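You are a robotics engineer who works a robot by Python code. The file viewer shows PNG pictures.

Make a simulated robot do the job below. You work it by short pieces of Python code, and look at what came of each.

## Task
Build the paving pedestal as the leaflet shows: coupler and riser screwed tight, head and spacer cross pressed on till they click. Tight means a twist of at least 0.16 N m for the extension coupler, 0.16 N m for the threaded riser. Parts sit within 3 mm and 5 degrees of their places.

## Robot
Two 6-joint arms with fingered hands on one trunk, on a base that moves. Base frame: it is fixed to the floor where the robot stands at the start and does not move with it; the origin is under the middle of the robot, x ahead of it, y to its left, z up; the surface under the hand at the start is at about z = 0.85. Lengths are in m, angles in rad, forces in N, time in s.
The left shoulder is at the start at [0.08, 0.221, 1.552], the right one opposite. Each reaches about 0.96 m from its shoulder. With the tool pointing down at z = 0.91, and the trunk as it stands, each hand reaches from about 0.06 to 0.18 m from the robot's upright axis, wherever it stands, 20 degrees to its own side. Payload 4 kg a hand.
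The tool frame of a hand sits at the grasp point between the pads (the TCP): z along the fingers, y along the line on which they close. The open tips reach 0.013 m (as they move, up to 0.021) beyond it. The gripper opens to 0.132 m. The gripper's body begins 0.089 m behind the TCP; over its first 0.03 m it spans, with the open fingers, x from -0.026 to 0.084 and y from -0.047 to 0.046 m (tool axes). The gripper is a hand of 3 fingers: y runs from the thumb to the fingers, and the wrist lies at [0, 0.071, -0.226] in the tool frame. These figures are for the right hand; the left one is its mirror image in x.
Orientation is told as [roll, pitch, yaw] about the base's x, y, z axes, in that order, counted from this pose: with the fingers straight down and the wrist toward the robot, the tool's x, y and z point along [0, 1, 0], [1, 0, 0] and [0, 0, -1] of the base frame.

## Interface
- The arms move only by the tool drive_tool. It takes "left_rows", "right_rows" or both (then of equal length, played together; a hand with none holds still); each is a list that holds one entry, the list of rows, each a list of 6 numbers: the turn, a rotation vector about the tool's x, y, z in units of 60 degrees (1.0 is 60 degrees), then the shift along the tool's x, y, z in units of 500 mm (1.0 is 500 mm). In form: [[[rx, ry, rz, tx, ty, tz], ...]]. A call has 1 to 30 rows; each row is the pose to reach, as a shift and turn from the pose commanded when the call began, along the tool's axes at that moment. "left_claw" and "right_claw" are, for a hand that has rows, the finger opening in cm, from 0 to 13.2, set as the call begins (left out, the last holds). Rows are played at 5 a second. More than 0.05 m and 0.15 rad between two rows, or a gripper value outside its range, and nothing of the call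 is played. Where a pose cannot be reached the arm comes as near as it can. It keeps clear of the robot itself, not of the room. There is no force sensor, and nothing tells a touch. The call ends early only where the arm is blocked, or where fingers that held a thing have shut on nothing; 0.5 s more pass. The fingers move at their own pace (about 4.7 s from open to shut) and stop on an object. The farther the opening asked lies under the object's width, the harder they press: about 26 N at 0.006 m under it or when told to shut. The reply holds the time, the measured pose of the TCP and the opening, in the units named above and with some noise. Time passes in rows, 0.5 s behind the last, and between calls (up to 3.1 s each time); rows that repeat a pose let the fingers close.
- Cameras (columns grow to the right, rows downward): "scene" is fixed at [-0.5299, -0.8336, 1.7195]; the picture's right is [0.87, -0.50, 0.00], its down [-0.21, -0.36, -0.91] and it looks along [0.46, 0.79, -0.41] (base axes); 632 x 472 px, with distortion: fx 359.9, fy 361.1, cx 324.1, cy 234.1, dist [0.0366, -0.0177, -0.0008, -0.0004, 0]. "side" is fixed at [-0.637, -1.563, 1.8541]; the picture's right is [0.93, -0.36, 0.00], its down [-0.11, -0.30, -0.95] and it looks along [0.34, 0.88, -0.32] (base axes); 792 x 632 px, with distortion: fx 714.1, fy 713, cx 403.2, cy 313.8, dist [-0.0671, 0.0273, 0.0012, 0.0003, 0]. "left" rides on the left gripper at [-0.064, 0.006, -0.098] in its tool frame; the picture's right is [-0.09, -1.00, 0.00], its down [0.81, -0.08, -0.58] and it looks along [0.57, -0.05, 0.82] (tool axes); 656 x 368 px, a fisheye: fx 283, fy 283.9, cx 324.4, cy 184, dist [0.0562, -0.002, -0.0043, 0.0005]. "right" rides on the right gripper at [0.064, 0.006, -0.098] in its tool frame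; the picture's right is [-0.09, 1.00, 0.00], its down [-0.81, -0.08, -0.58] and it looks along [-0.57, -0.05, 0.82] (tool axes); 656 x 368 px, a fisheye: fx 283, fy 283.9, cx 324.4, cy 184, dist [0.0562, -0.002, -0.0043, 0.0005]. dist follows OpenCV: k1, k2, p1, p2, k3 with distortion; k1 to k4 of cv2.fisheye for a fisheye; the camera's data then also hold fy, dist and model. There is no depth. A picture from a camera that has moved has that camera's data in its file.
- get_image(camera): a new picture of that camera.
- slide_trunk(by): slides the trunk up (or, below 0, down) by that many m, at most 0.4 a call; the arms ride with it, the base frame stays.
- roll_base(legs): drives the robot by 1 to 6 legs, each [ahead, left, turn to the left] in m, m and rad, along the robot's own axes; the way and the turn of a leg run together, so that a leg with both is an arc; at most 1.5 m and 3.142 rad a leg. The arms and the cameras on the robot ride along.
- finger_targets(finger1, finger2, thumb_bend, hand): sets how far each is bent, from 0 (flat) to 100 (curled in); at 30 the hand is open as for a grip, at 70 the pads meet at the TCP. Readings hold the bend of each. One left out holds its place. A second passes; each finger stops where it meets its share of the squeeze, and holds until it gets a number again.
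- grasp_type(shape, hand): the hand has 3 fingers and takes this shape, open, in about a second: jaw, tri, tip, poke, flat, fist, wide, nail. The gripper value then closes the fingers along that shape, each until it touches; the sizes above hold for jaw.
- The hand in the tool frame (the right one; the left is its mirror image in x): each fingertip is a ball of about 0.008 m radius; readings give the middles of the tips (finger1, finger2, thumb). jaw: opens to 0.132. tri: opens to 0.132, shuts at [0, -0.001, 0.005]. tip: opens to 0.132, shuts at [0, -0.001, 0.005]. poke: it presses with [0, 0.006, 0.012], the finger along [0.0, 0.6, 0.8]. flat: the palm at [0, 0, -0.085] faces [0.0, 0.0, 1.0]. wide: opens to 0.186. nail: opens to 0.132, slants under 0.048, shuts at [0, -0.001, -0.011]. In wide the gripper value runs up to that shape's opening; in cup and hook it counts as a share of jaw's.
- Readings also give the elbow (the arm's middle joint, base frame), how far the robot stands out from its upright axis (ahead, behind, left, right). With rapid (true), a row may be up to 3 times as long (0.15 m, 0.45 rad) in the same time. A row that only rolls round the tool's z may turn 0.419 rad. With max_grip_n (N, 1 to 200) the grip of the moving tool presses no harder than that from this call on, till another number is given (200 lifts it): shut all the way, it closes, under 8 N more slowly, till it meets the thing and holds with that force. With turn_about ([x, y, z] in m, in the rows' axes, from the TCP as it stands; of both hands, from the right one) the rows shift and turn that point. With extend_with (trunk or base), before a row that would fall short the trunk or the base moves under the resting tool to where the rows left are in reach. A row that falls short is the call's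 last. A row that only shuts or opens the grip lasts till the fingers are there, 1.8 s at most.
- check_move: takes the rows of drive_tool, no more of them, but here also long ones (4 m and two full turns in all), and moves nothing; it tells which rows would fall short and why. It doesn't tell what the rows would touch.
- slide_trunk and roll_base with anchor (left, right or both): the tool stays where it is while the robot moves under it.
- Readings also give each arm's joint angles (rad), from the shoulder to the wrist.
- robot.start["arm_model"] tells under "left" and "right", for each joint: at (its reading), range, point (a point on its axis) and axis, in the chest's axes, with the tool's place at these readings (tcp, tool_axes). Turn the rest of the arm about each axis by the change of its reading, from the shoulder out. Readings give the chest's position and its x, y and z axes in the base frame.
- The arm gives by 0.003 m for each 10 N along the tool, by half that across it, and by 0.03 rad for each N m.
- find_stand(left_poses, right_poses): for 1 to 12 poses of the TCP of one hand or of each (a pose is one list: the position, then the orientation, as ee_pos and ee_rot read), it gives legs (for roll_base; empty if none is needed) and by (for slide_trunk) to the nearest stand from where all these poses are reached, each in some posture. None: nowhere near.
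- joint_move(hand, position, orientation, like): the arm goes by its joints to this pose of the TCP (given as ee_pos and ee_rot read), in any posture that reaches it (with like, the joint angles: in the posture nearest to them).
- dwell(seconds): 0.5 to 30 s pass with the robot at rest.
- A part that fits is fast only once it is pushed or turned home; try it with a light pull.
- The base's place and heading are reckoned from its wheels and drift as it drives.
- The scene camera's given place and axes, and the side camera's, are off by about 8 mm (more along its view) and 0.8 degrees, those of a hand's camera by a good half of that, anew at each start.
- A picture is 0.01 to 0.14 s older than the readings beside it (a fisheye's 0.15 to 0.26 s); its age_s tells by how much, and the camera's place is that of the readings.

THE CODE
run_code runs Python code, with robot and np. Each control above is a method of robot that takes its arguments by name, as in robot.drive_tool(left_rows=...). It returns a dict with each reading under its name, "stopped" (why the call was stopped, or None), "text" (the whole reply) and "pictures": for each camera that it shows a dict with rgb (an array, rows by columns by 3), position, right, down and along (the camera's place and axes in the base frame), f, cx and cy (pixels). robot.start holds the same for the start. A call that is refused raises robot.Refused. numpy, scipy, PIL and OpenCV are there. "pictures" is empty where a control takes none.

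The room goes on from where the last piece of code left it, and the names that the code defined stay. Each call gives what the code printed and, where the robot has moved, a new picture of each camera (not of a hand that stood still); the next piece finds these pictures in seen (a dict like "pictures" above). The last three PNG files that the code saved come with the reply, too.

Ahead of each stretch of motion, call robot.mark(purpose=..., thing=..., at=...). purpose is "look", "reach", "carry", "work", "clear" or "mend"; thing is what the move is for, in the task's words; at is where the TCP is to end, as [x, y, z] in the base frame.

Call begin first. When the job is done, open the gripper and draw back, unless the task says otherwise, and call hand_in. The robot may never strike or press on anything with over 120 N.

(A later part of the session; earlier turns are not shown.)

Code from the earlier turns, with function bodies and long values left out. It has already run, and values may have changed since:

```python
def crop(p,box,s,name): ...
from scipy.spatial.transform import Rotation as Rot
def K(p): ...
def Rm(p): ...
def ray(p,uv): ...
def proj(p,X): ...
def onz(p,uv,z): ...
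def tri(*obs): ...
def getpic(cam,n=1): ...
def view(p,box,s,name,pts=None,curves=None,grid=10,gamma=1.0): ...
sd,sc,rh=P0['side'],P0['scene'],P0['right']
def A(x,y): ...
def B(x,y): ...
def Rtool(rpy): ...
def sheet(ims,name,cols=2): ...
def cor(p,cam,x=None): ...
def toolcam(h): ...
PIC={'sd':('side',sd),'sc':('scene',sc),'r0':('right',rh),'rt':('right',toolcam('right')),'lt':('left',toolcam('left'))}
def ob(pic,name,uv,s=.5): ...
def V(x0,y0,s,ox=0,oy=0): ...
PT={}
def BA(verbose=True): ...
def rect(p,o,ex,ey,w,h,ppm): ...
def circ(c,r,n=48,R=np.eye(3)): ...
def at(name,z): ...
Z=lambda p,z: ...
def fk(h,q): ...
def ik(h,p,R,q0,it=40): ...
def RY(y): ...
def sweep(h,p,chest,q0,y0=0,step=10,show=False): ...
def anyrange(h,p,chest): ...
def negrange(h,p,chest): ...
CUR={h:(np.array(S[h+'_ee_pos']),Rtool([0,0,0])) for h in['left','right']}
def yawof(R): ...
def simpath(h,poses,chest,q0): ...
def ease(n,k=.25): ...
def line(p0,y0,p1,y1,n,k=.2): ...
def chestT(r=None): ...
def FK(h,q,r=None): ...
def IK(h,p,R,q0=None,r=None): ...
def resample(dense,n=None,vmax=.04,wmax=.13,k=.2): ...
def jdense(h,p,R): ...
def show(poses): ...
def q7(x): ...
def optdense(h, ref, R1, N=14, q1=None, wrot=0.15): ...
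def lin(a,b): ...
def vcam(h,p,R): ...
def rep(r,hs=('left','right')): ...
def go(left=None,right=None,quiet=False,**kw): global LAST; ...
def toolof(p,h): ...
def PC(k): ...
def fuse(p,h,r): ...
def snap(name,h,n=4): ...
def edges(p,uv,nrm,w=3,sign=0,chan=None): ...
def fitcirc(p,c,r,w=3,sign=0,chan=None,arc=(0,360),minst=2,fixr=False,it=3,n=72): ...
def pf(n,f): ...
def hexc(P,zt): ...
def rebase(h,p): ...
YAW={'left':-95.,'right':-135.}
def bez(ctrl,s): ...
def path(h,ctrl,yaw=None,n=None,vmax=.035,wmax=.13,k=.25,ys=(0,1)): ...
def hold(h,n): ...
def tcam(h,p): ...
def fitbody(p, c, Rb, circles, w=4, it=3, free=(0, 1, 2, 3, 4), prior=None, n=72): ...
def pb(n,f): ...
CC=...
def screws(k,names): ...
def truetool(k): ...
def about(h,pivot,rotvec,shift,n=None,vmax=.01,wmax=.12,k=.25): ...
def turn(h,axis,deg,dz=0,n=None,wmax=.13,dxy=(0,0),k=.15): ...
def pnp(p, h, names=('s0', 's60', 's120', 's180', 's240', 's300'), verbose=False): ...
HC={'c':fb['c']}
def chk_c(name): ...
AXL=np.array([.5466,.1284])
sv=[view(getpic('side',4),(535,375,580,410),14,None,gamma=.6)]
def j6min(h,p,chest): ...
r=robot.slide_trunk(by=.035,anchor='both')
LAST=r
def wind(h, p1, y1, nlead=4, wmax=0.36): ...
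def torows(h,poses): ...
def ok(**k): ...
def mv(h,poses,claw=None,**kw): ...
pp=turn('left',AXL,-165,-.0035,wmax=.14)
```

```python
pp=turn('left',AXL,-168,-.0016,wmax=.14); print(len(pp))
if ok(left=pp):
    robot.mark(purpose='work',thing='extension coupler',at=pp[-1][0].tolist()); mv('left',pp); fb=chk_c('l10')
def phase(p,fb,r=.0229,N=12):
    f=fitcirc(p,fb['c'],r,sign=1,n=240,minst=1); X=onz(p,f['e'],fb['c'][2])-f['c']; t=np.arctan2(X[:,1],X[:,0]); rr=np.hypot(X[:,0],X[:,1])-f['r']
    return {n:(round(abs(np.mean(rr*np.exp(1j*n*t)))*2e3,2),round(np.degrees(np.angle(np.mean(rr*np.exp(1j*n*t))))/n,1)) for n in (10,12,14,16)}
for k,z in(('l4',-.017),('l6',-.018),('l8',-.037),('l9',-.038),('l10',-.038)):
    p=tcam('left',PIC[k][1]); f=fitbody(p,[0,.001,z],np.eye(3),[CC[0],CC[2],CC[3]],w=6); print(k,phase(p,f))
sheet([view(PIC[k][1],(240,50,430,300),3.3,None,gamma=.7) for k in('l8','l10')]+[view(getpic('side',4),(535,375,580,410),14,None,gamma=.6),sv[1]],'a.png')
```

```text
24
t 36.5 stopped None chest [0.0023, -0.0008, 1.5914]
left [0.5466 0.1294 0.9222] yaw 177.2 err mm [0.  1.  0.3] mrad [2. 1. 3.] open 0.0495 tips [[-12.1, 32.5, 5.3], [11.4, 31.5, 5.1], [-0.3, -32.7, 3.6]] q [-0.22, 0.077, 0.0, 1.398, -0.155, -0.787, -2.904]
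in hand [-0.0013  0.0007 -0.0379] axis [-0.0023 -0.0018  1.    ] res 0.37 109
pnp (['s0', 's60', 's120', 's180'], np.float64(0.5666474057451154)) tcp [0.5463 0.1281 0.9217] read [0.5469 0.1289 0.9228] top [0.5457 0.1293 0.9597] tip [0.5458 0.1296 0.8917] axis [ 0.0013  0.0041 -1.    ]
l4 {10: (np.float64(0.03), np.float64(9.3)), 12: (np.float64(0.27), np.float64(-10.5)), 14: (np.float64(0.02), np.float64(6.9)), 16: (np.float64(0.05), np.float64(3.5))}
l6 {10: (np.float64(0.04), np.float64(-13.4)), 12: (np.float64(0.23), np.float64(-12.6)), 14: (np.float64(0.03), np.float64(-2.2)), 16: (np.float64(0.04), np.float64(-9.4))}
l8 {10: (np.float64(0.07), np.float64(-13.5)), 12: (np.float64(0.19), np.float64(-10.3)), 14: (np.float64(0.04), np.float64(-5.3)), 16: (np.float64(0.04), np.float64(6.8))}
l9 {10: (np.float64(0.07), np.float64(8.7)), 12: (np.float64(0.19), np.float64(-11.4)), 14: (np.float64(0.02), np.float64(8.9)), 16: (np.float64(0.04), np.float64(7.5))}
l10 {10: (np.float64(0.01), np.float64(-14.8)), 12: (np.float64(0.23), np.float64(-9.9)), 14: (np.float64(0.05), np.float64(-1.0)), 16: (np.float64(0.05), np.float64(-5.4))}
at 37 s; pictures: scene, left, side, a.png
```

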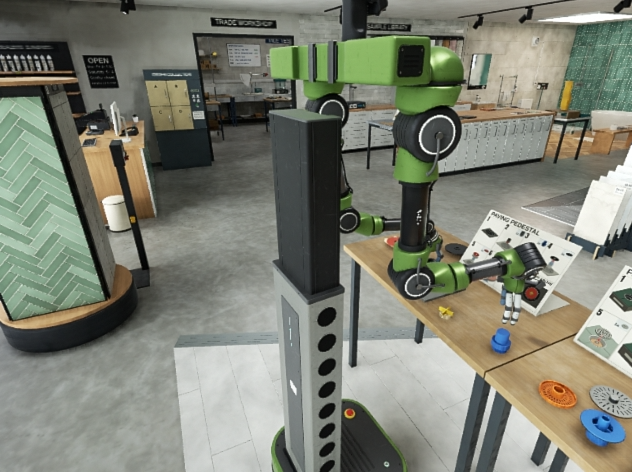

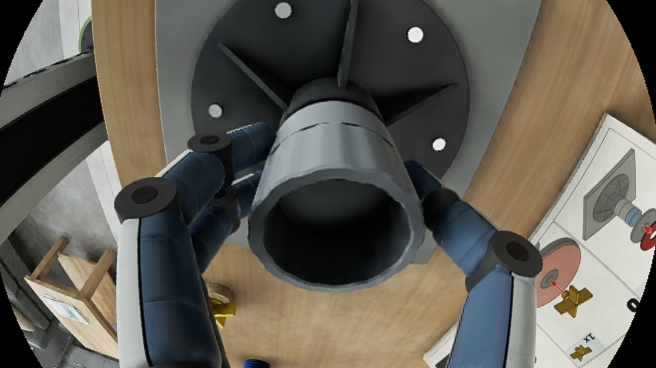

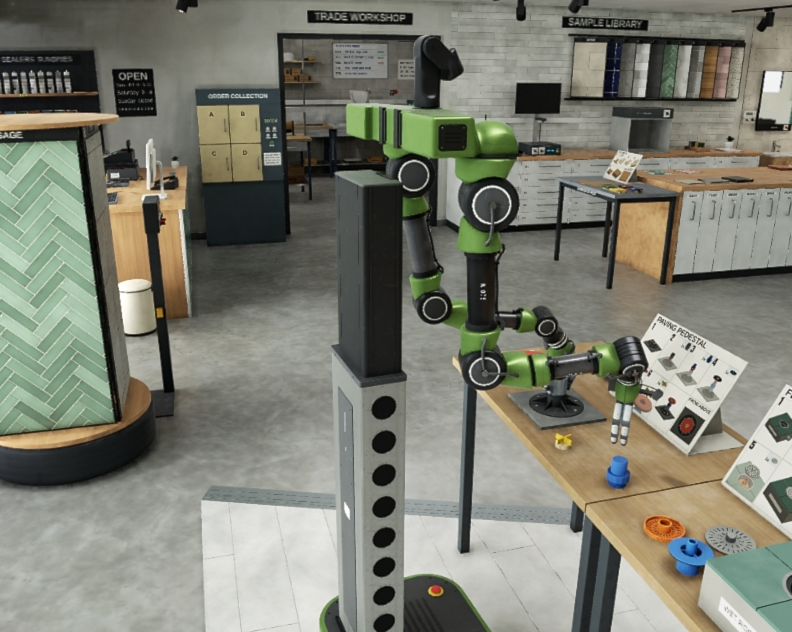

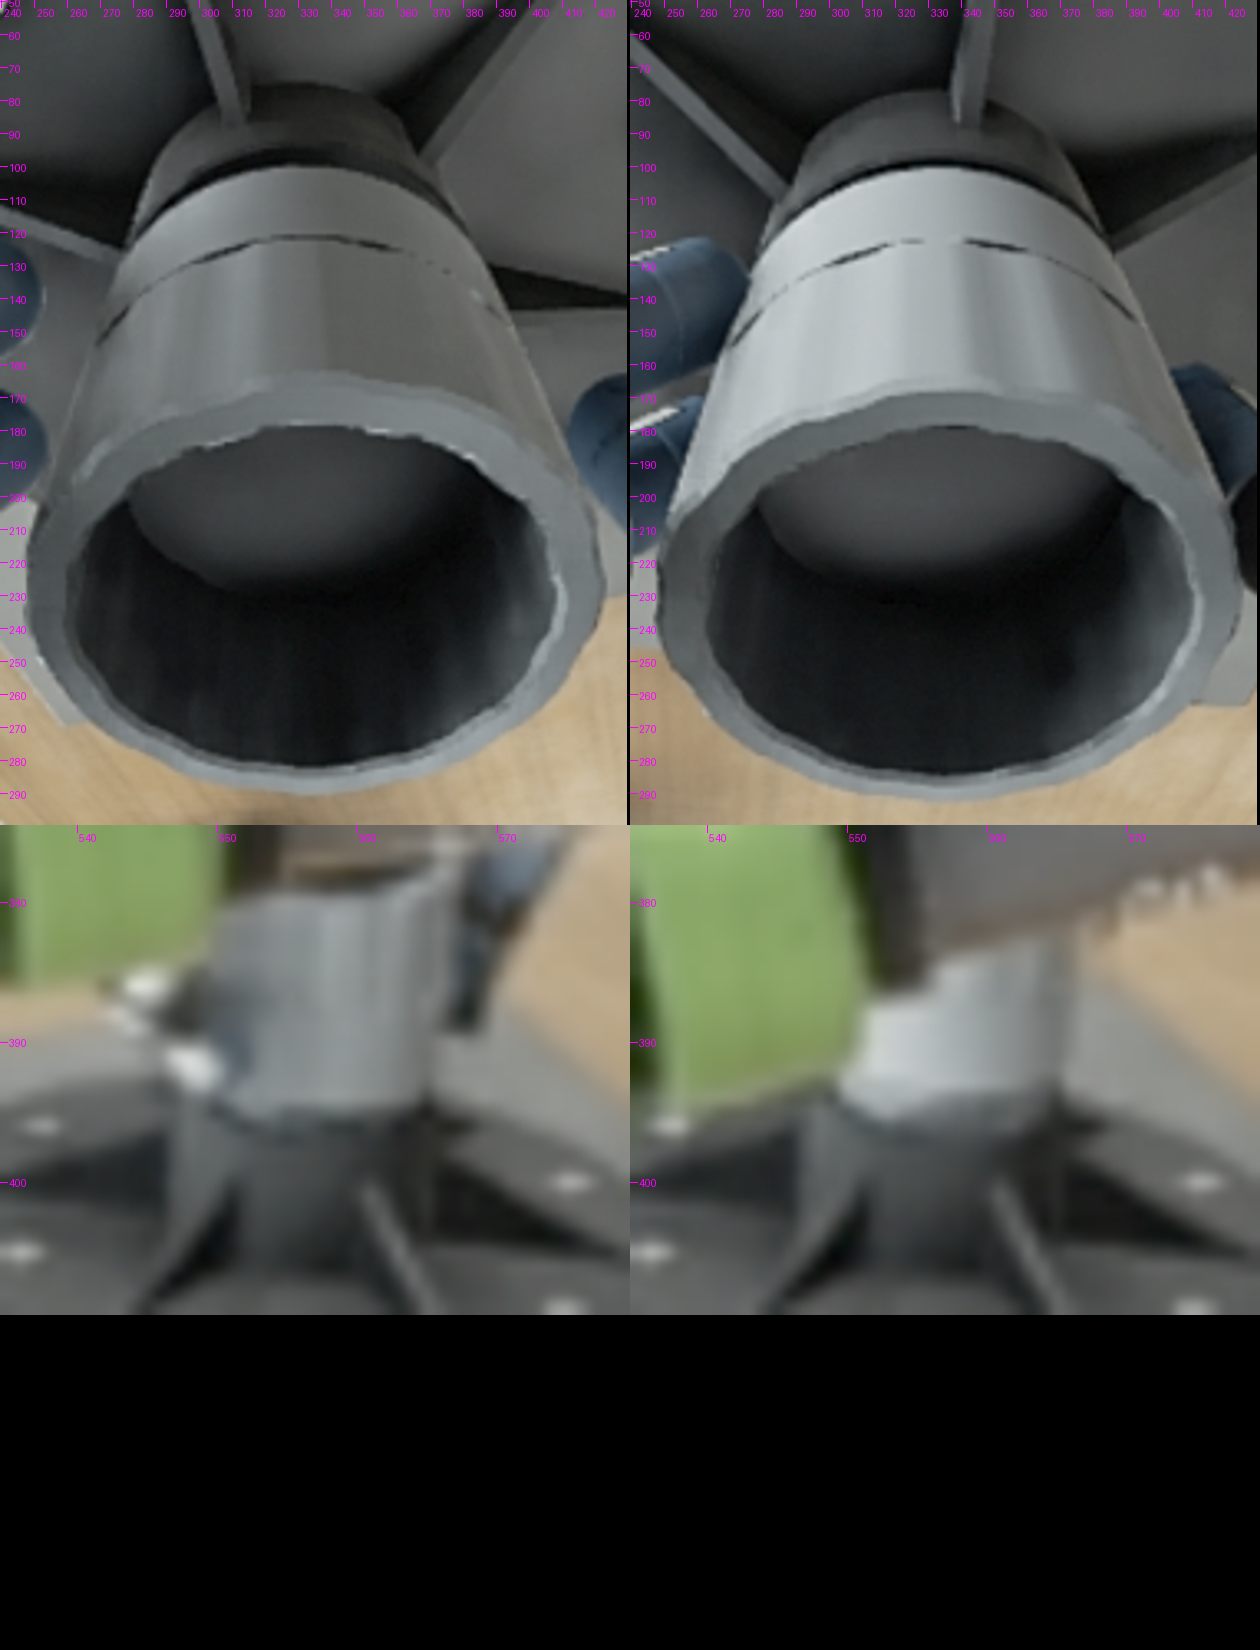

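```python
def chk(name):
    fb=chk_c(name); print('phase',phase(tcam('left',PIC[name][1]),fb)[12]); return fb
mv('left',hold('left',1),claw=7.0,quiet=True)
pp=wind('left',Z(AXL,.927),150,nlead=3,wmax=.3)
if ok(left=pp):
    mv('left',pp); mv('left',hold('left',1),claw=4.0,max_grip_n=12); HC['c']=np.array([-.001,.001,-.034]); fb=chk('l11')
    pp=turn('left',AXL,-285,-.0032,wmax=.22); print(len(pp))
    if ok(left=pp):
        try:
            mv('left',pp); fb=chk('l12')
            sheet([view(PIC[k][1],(240,50,430,300),3.3,None,gamma=.7) for k in('l11','l12')],'a.png')
        except robot.Refused as e: print('refused',e)
```

```text
t 43.1 stopped None chest [0.0024, -0.0005, 1.5914]
left [0.546  0.1284 0.9275] yaw 150.1 err mm [-0.6  0.   0.5] mrad [-1.  2.  2.] open 0.0687 tips [[-11.7, 43.1, 4.5], [12.3, 41.4, 5.4], [0.2, -44.3, 4.3]] q [-0.138, 0.084, 0.0, 1.403, 0.328, -0.85, 2.621]
t 44.1 stopped None chest [0.0023, -0.0001, 1.5906]
left [0.5463 0.1283 0.927 ] yaw 150.0 err mm [-0.3 -0.1  0. ] mrad [0. 1. 0.] open 0.05 tips [[-12.6, 33.4, 5.0], [12.4, 33.3, 4.6], [0.5, -33.4, 3.0]] q [-0.138, 0.084, 0.0, 1.401, 0.326, -0.85, 2.621]
in hand [-0.0012  0.0011 -0.0335] axis [-0.0075  0.0009  1.    ] res 0.29 101
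pnp (['s0', 's120'], np.float64(0.26168388239501894)) tcp [0.5463 0.1277 0.9263] read [0.5463 0.1284 0.927 ] top [0.5461 0.1293 0.9598] tip [0.5462 0.1297 0.8918] axis [ 0.0012  0.0056 -1.    ]
phase (np.float64(0.21), np.float64(-7.0))
26
t 49.9 stopped None chest [0.0034, -0.0008, 1.5904]
left [0.5461 0.1307 0.9231] yaw -134.9 err mm [-0.5  2.3 -0.7] mrad [6. 7. 1.] open 0.0496 tips [[-12.2, 31.5, 4.9], [12.0, 31.8, 5.1], [0.1, -32.4, 3.4]] q [-0.328, 0.178, 0.0, 1.276, -0.672, -1.196, -1.859]
in hand [-0.0012  0.0008 -0.0338] axis [ 0.0004 -0.0021  1.    ] res 0.35 114
pnp (['s60', 's120', 's180'], np.float64(0.5532071301784498)) tcp [0.5467 0.1286 0.9228] read [0.5463 0.1304 0.9235] top [0.5455 0.1288 0.9566] tip [0.5451 0.1292 0.8886] axis [-0.0056  0.0062 -1.    ]
phase (np.float64(0.21), np.float64(-7.5))
at 50 s; pictures: scene, left, side, a.png
```

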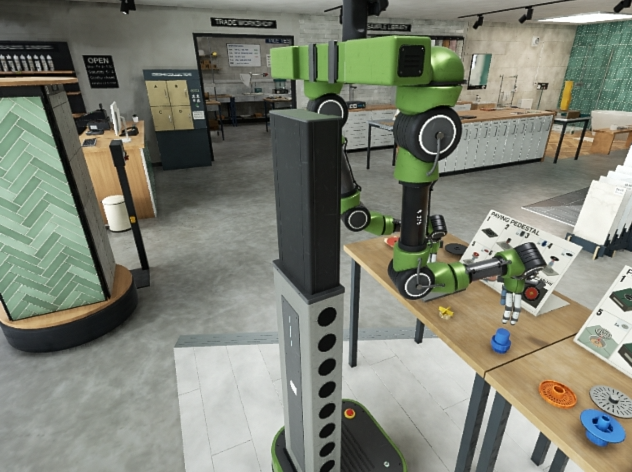

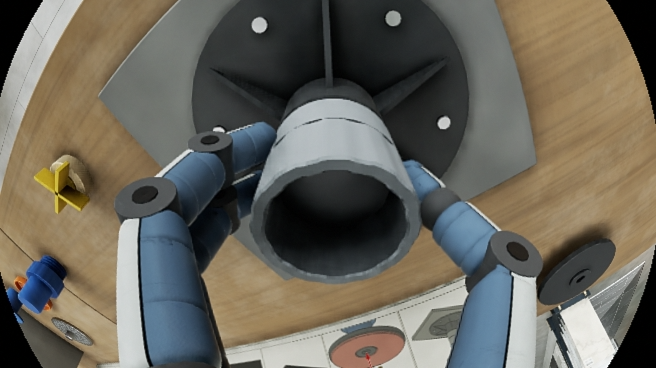

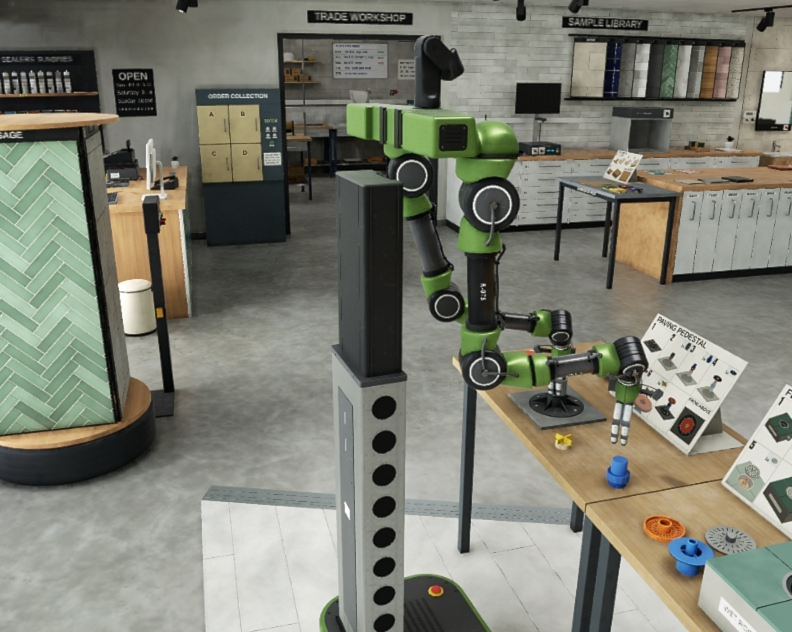

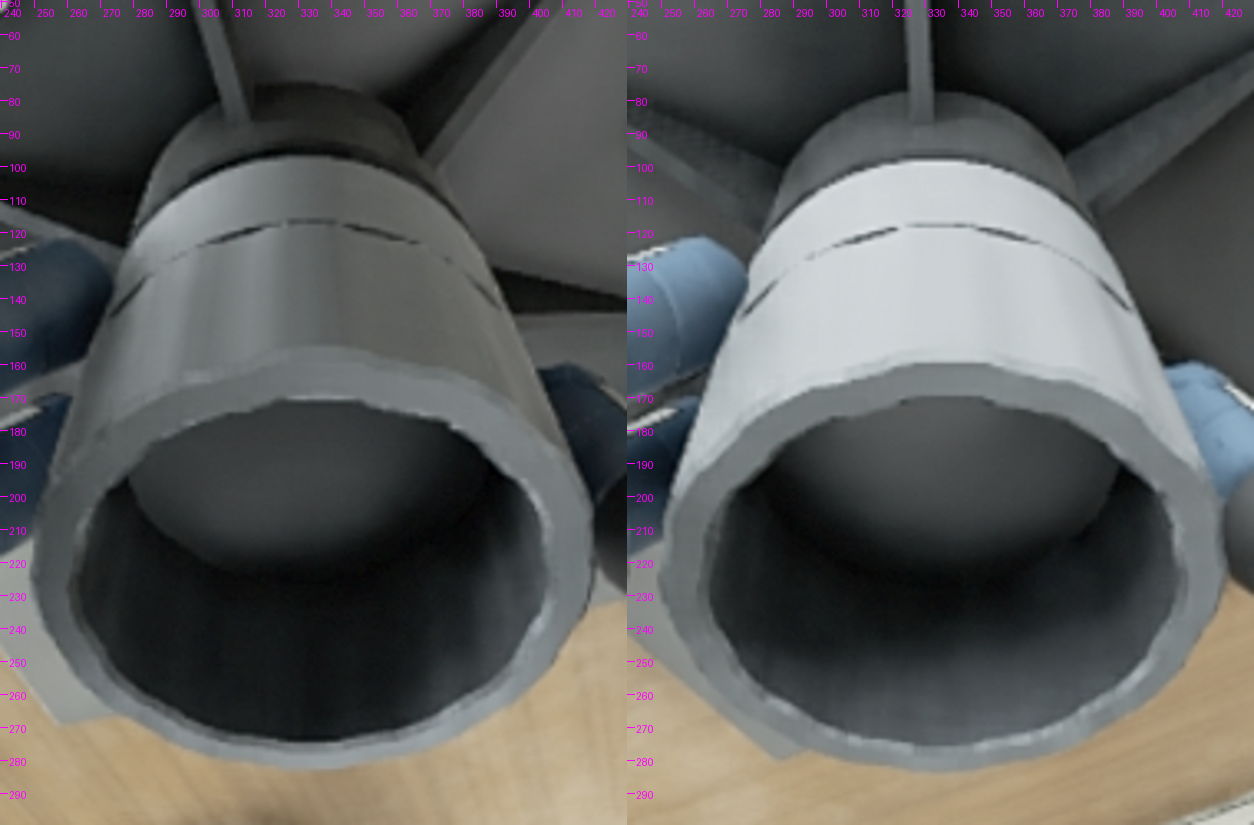

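```python
pp=turn('left',AXL,-49,-.0005,wmax=.14)
if ok(left=pp):
    mv('left',pp); fb=chk('l13')
    sheet([view(PIC[k][1],(270,65,400,140),9,None,gamma=.6) for k in('l10','l13')],'a.png',1)
```

```text
t 51.9 stopped None chest [0.0034, -0.0015, 1.5904]
left [0.5469 0.1295 0.9227] yaw 176.1 err mm [ 0.3  1.1 -0.6] mrad [ 1. -0.  2.] open 0.0497 tips [[-12.2, 31.5, 4.9], [12.0, 31.8, 5.1], [0.1, -32.4, 3.4]] q [-0.216, 0.075, 0.0, 1.401, -0.138, -0.785, -2.93]
in hand [-0.0013  0.0007 -0.0339] axis [0.0001 0.002  1.    ] res 0.35 109
pnp (['s0', 's60', 's120', 's180'], np.float64(0.8081254716382205)) tcp [0.5463 0.1282 0.9222] read [0.5468 0.1289 0.9235] top [0.5457 0.1295 0.9561] tip [0.5456 0.1296 0.8881] axis [-0.0025  0.0013 -1.    ]
phase (np.float64(0.24), np.float64(-8.1))
at 52 s; pictures: scene, left, side, a.png
```

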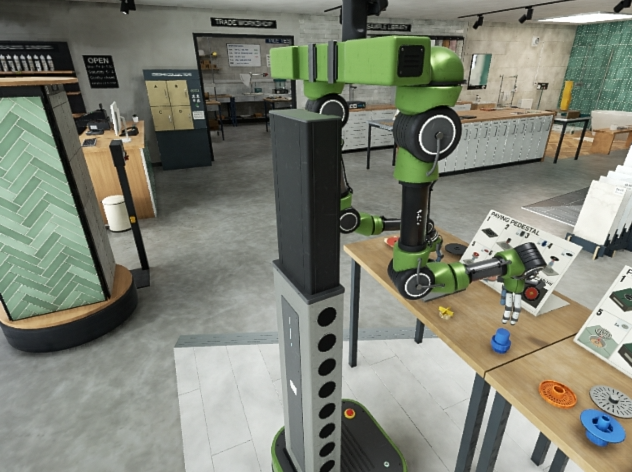

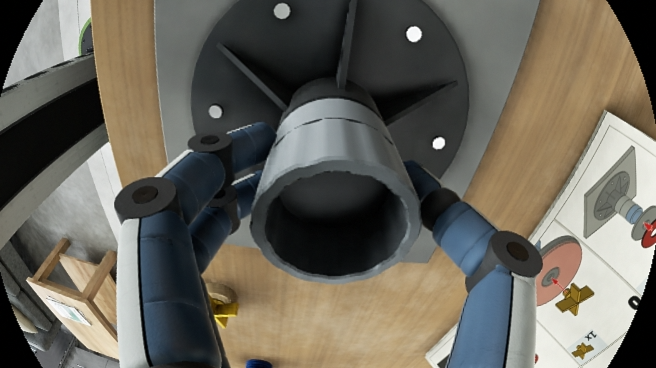

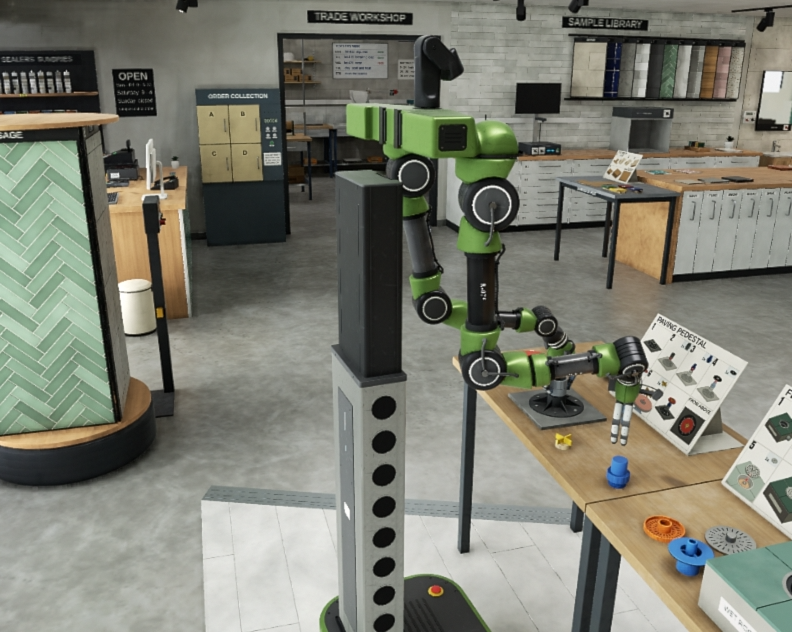

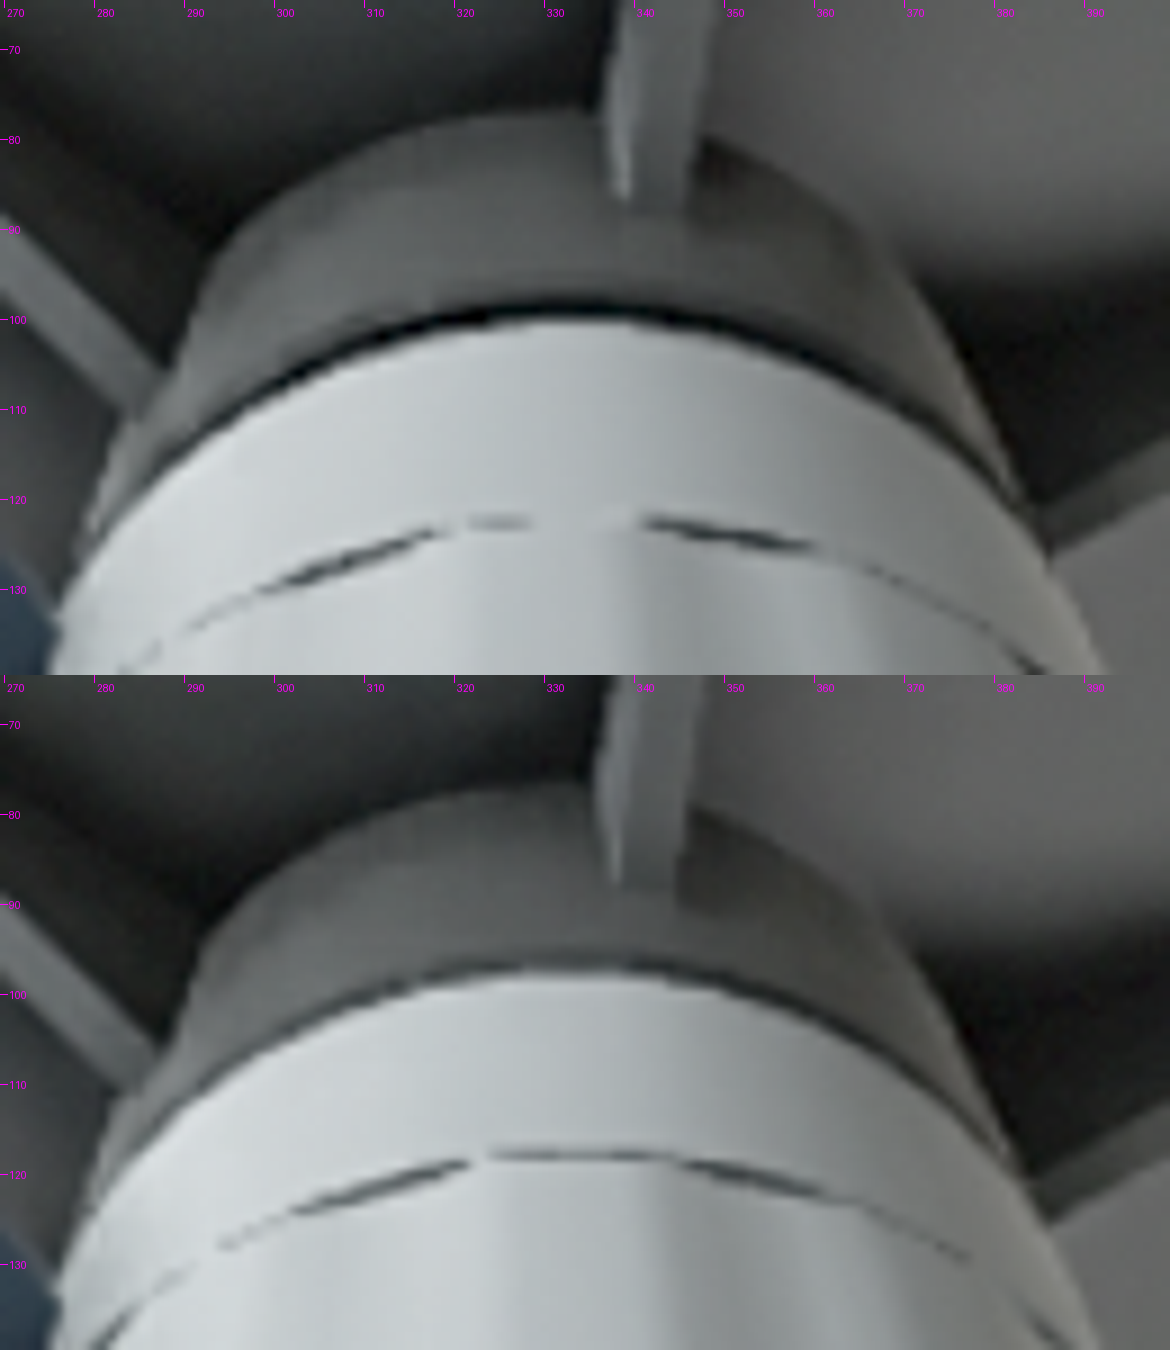

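```python
mv('left',hold('left',1),claw=7.0,quiet=True)
pp=turn('left',AXL,334,.0035,wmax=.3)
if ok(left=pp):
    mv('left',pp); mv('left',hold('left',1),claw=4.0,max_grip_n=12); HC['c']=np.array([-.001,.001,-.030]); fb=chk('l14')
    pp=turn('left',AXL,-160,-.0016,wmax=.2); print(len(pp))
    if ok(left=pp):
        mv('left',pp); fb=chk('l15')
        sheet([view(PIC[k][1],(270,65,400,140),9,None,gamma=.6) for k in('l14','l15')],'a.png',1)
```

```text
t 58.1 stopped None chest [0.0031, -0.0012, 1.5905]
left [0.5462 0.1287 0.9268] yaw 150.1 err mm [-0.4  0.3 -0. ] mrad [ 2. -3.  1.] open 0.0689 tips [[-11.8, 42.9, 5.9], [12.8, 42.8, 5.1], [0.2, -43.6, 3.6]] q [-0.14, 0.08, 0.0, 1.403, 0.325, -0.845, 2.623]
t 59.1 stopped None chest [0.0036, -0.0014, 1.5905]
left [0.5465 0.1284 0.9263] yaw 149.9 err mm [-0.1  0.  -0.5] mrad [ 2. -3. -1.] open 0.0507 tips [[-12.0, 33.2, 4.5], [12.3, 32.7, 3.6], [-0.4, -32.8, 3.4]] q [-0.141, 0.082, 0.0, 1.403, 0.323, -0.845, 2.621]
in hand [-0.0018  0.0009 -0.0305] axis [0.0005 0.0004 1.    ] res 0.26 98
pnp (['s0', 's120'], np.float64(0.2783396198406223)) tcp [0.546  0.1275 0.9256] read [0.546  0.1283 0.9271] top [0.5461 0.1294 0.9561] tip [0.5462 0.1296 0.8881] axis [ 0.0015  0.0019 -1.    ]
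phase (np.float64(0.2), np.float64(-4.5))
16
t 62.9 stopped None chest [0.0032, 0.0001, 1.5908]
left [0.5458 0.1302 0.9244] yaw -9.9 err mm [-0.8  1.8 -0.8] mrad [-6.  6.  3.] open 0.0489 tips [[-12.0, 33.2, 4.5], [12.0, 32.0, 4.2], [0.2, -33.1, 4.2]] q [-0.187, 0.548, 0.0, 0.717, 0.016, -1.967, 0.014]
in hand [-0.0017  0.0005 -0.0303] axis [0.0075 0.0078 0.9999] res 0.35 100
pnp (['s0', 's180', 's240', 's300'], np.float64(0.5885132797274224)) tcp [0.5455 0.1298 0.9241] read [0.5459 0.1312 0.9252] top [0.5458 0.1283 0.9544] tip [0.5462 0.1283 0.8864] axis [ 0.005   0.0006 -1.    ]
phase (np.float64(0.14), np.float64(-4.6))
at 63 s; pictures: scene, left, side, a.png
```

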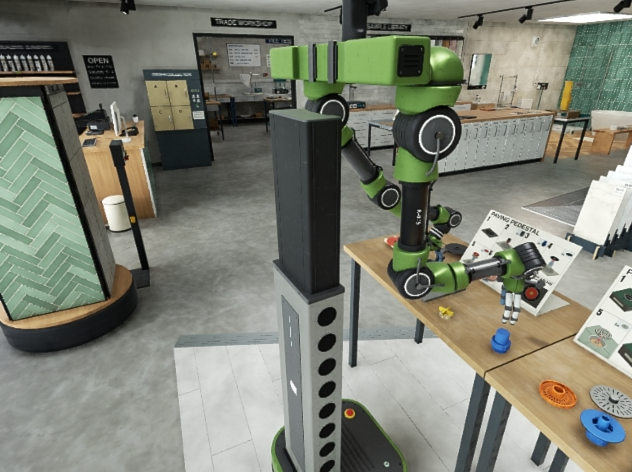

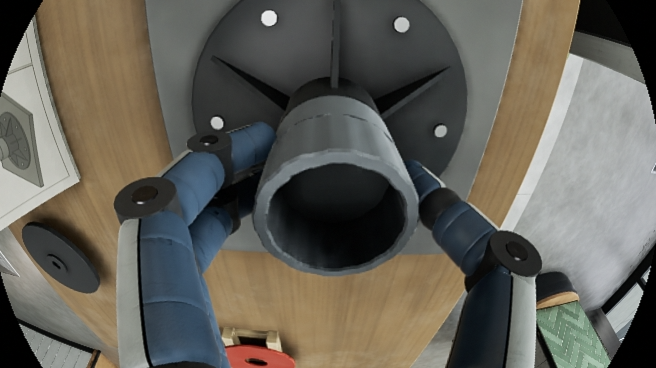

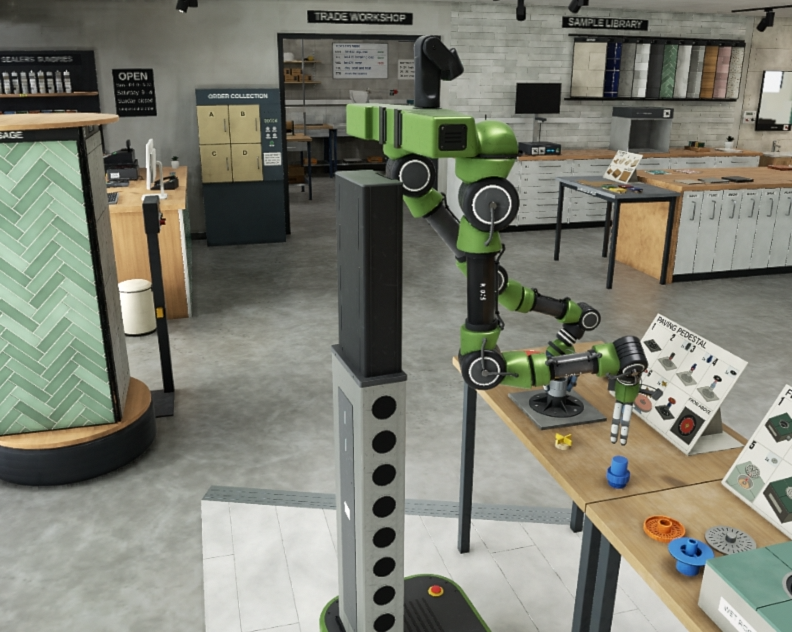

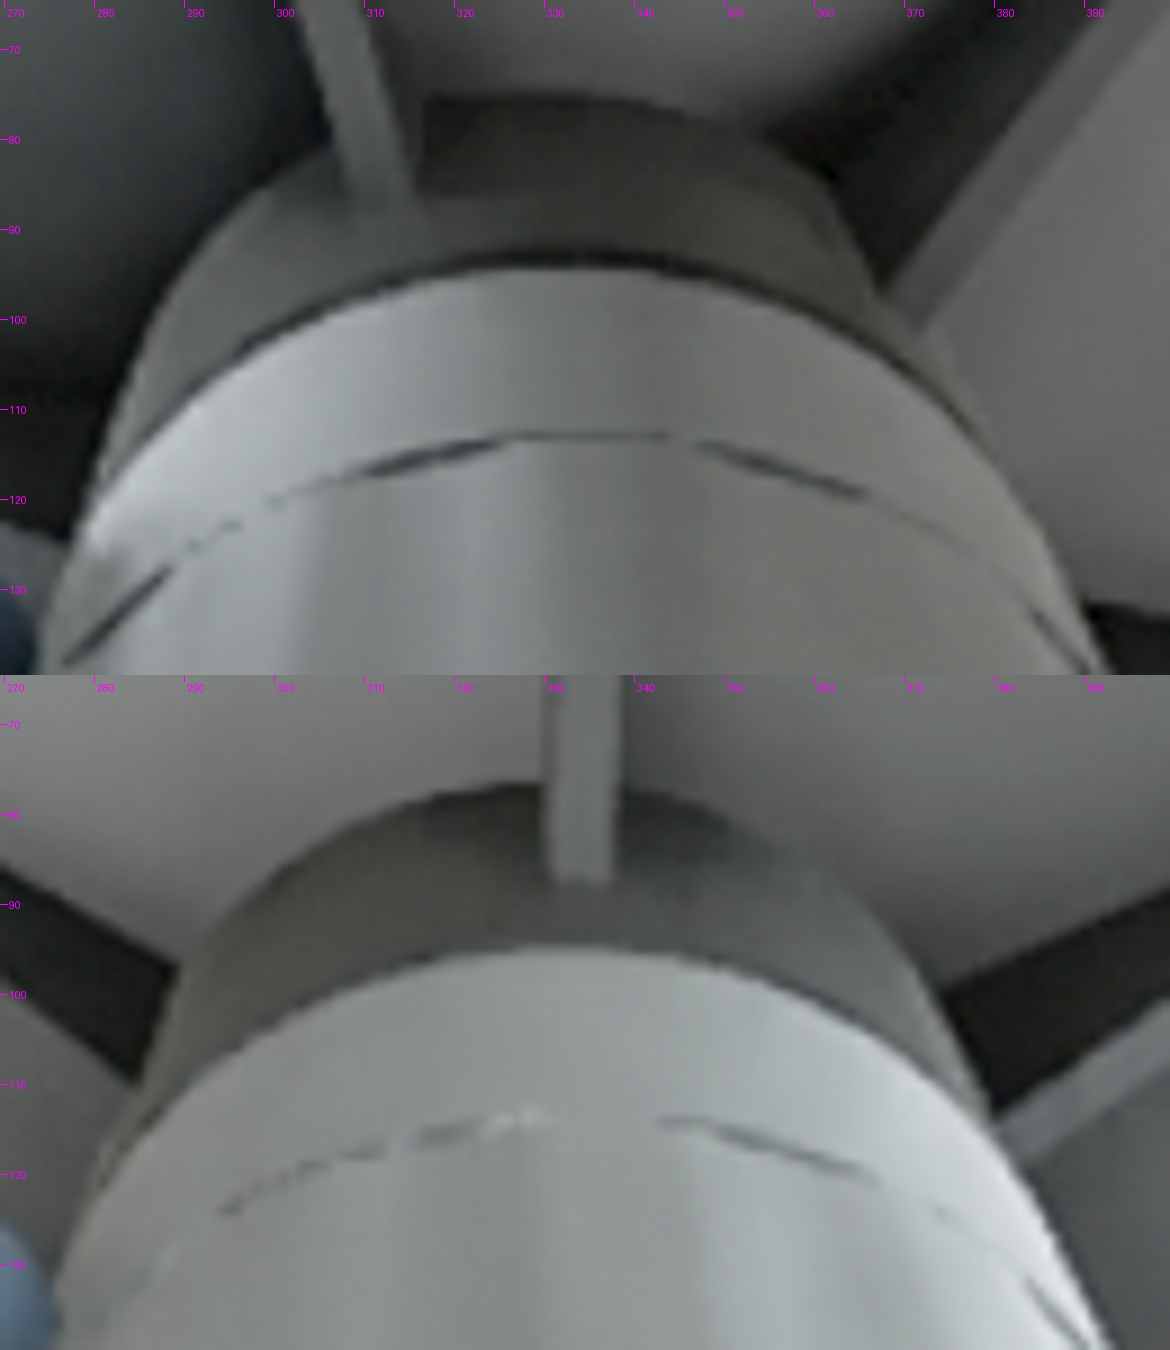

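```python
def lag(h): return Rot.from_matrix(Rtool(LAST[h+'_ee_rot'])@CUR[h][1].T).as_rotvec()[2]
ph0=-4.6
for i,d in enumerate([-70,-50,-50]):
    pp=turn('left',AXL,d,d/360*.004,wmax=.15)
    if not ok(left=pp): break
    r=mv('left',pp); k='l%d'%(16+i); fb=chk(k); ph=phase(tcam('left',PIC[k][1]),fb)[12][1]
    if r['stopped'] or lag('left')>.007 or abs(ph-ph0)>3: break
sheet([view(PIC[kk][1],(240,50,430,300),3.3,None,gamma=.7) for kk in('l15',k)],'a.png')
```

```text
t 65.4 stopped None chest [0.005, 0.0002, 1.5916]
left [0.5461 0.1314 0.9239] yaw -79.8 err mm [-0.5  3.  -0.5] mrad [-3.  8.  3.] open 0.0492 tips [[-12.0, 33.2, 4.5], [12.0, 32.0, 4.2], [-0.4, -33.7, 4.8]] q [-0.321, 0.384, 0.0, 0.986, -0.604, -1.723, -1.056]
in hand [-0.0015  0.0002 -0.0301] axis [0.0003 0.0019 1.    ] res 0.32 114
pnp (['s120', 's180', 's240'], np.float64(1.3660259696995496)) tcp [0.5469 0.1292 0.9234] read [0.5463 0.1308 0.9242] top [0.5456 0.1288 0.9535] tip [0.5452 0.1284 0.8855] axis [-0.006  -0.0055 -1.    ]
phase (np.float64(0.14), np.float64(-4.3))
t 67.4 stopped None chest [0.0044, 0.0003, 1.592]
left [0.5477 0.129  0.9217] yaw -130.1 err mm [ 1.1  0.6 -2.2] mrad [ 1.  2. -1.] open 0.049 tips [[-12.0, 33.2, 4.5], [12.0, 32.0, 4.2], [-0.4, -33.7, 4.8]] q [-0.332, 0.192, 0.0, 1.257, -0.686, -1.243, -1.778]
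in hand [-0.0014  0.0006 -0.0301] axis [-0.0052 -0.0061  1.    ] res 0.40 114
pnp (['s60', 's120', 's180', 's240'], np.float64(0.6816085205719276)) tcp [0.5468 0.1284 0.9228] read [0.5474 0.1284 0.9228] top [0.5454 0.1288 0.9529] tip [0.5452 0.1293 0.8849] axis [-0.003   0.0076 -1.    ]
phase (np.float64(0.29), np.float64(-3.9))
t 69.4 stopped None chest [0.0035, -0.0034, 1.5906]
left [0.5462 0.1281 0.9232] yaw -179.2 err mm [-0.4 -0.3 -0.1] mrad [-0.  3. 14.] open 0.0489 tips [[-12.0, 33.2, 4.5], [12.2, 31.3, 5.2], [-0.1, -33.2, 3.8]] q [-0.232, 0.08, 0.0, 1.395, -0.216, -0.806, -2.801]
in hand [-0.0025  0.0007 -0.0301] axis [-0.0045 -0.0034  1.    ] res 0.30 108
pnp (['s0', 's60', 's180', 's240'], np.float64(3.289421848019288)) tcp [0.5473 0.1269 0.9233] read [0.5465 0.1277 0.9236] top [0.5468 0.1296 0.9534] tip [0.5463 0.1294 0.8854] axis [-0.0075 -0.0034 -1.    ]
phase (np.float64(0.19), np.float64(9.3))
at 69 s; pictures: scene, left, side, a.png
```

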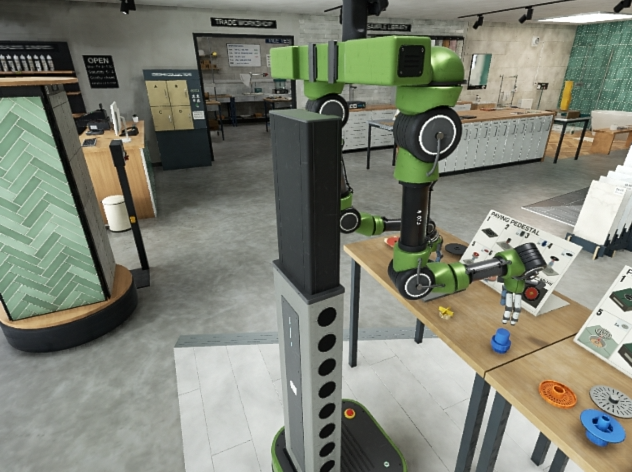

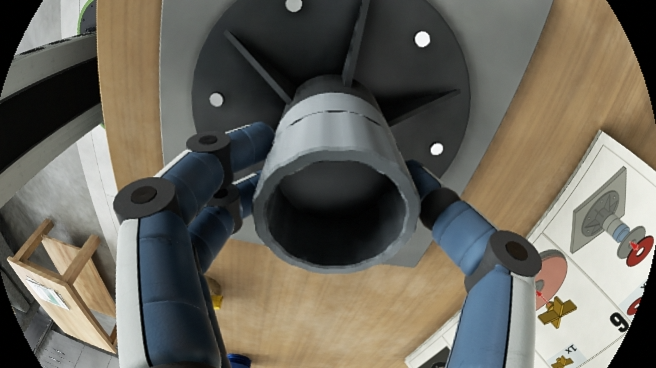

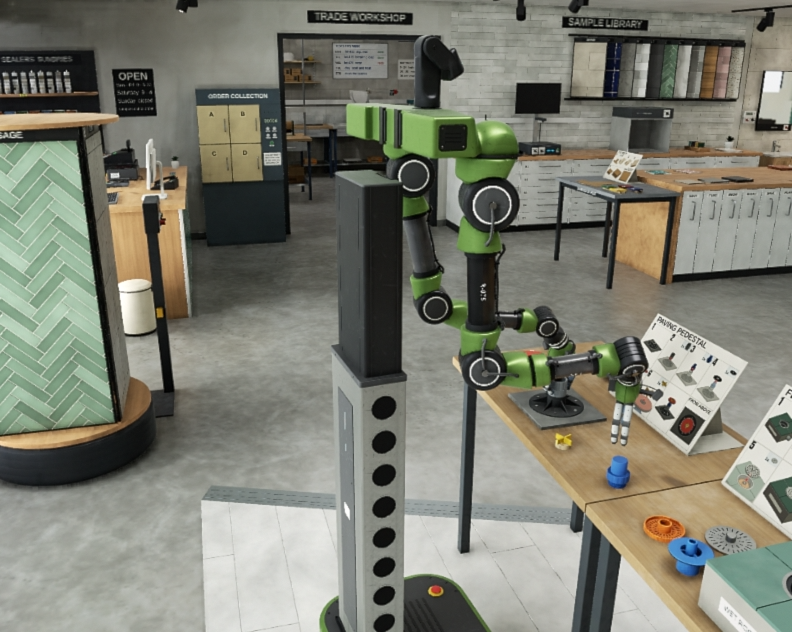

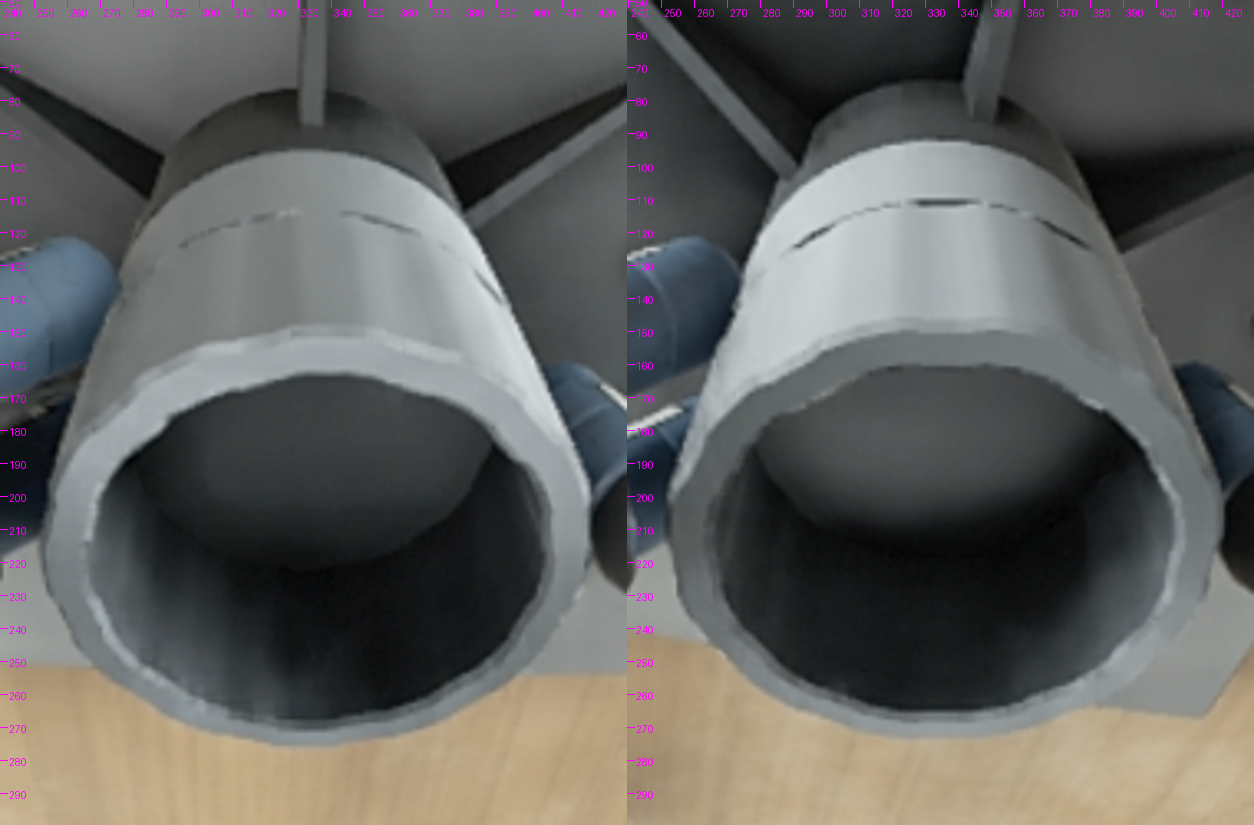

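```python
L=PC('l18'); s2=getpic('side',6); SL=[PT[k] for k in('slab_nl','slab_nr','slab_fr','slab_fl','slab_nl')]
def poly(P,n=20): return np.concatenate([np.linspace(a,b,n) for a,b in zip(P[:-1],P[1:])])
view(L,(0,0,656,368),2,'a.png',pts=proj(L,list(PT.values())),curves=[proj(L,poly(SL))],grid=50,gamma=.7)
sdc=cor(sd,'side')
sheet([view(p,(495,370,620,440),10,None,pts=proj(sdc,list(PT.values()))) for p in(sd,s2)],'b.png',1)
```

```text
at 69 s; pictures: a.png, b.png
```

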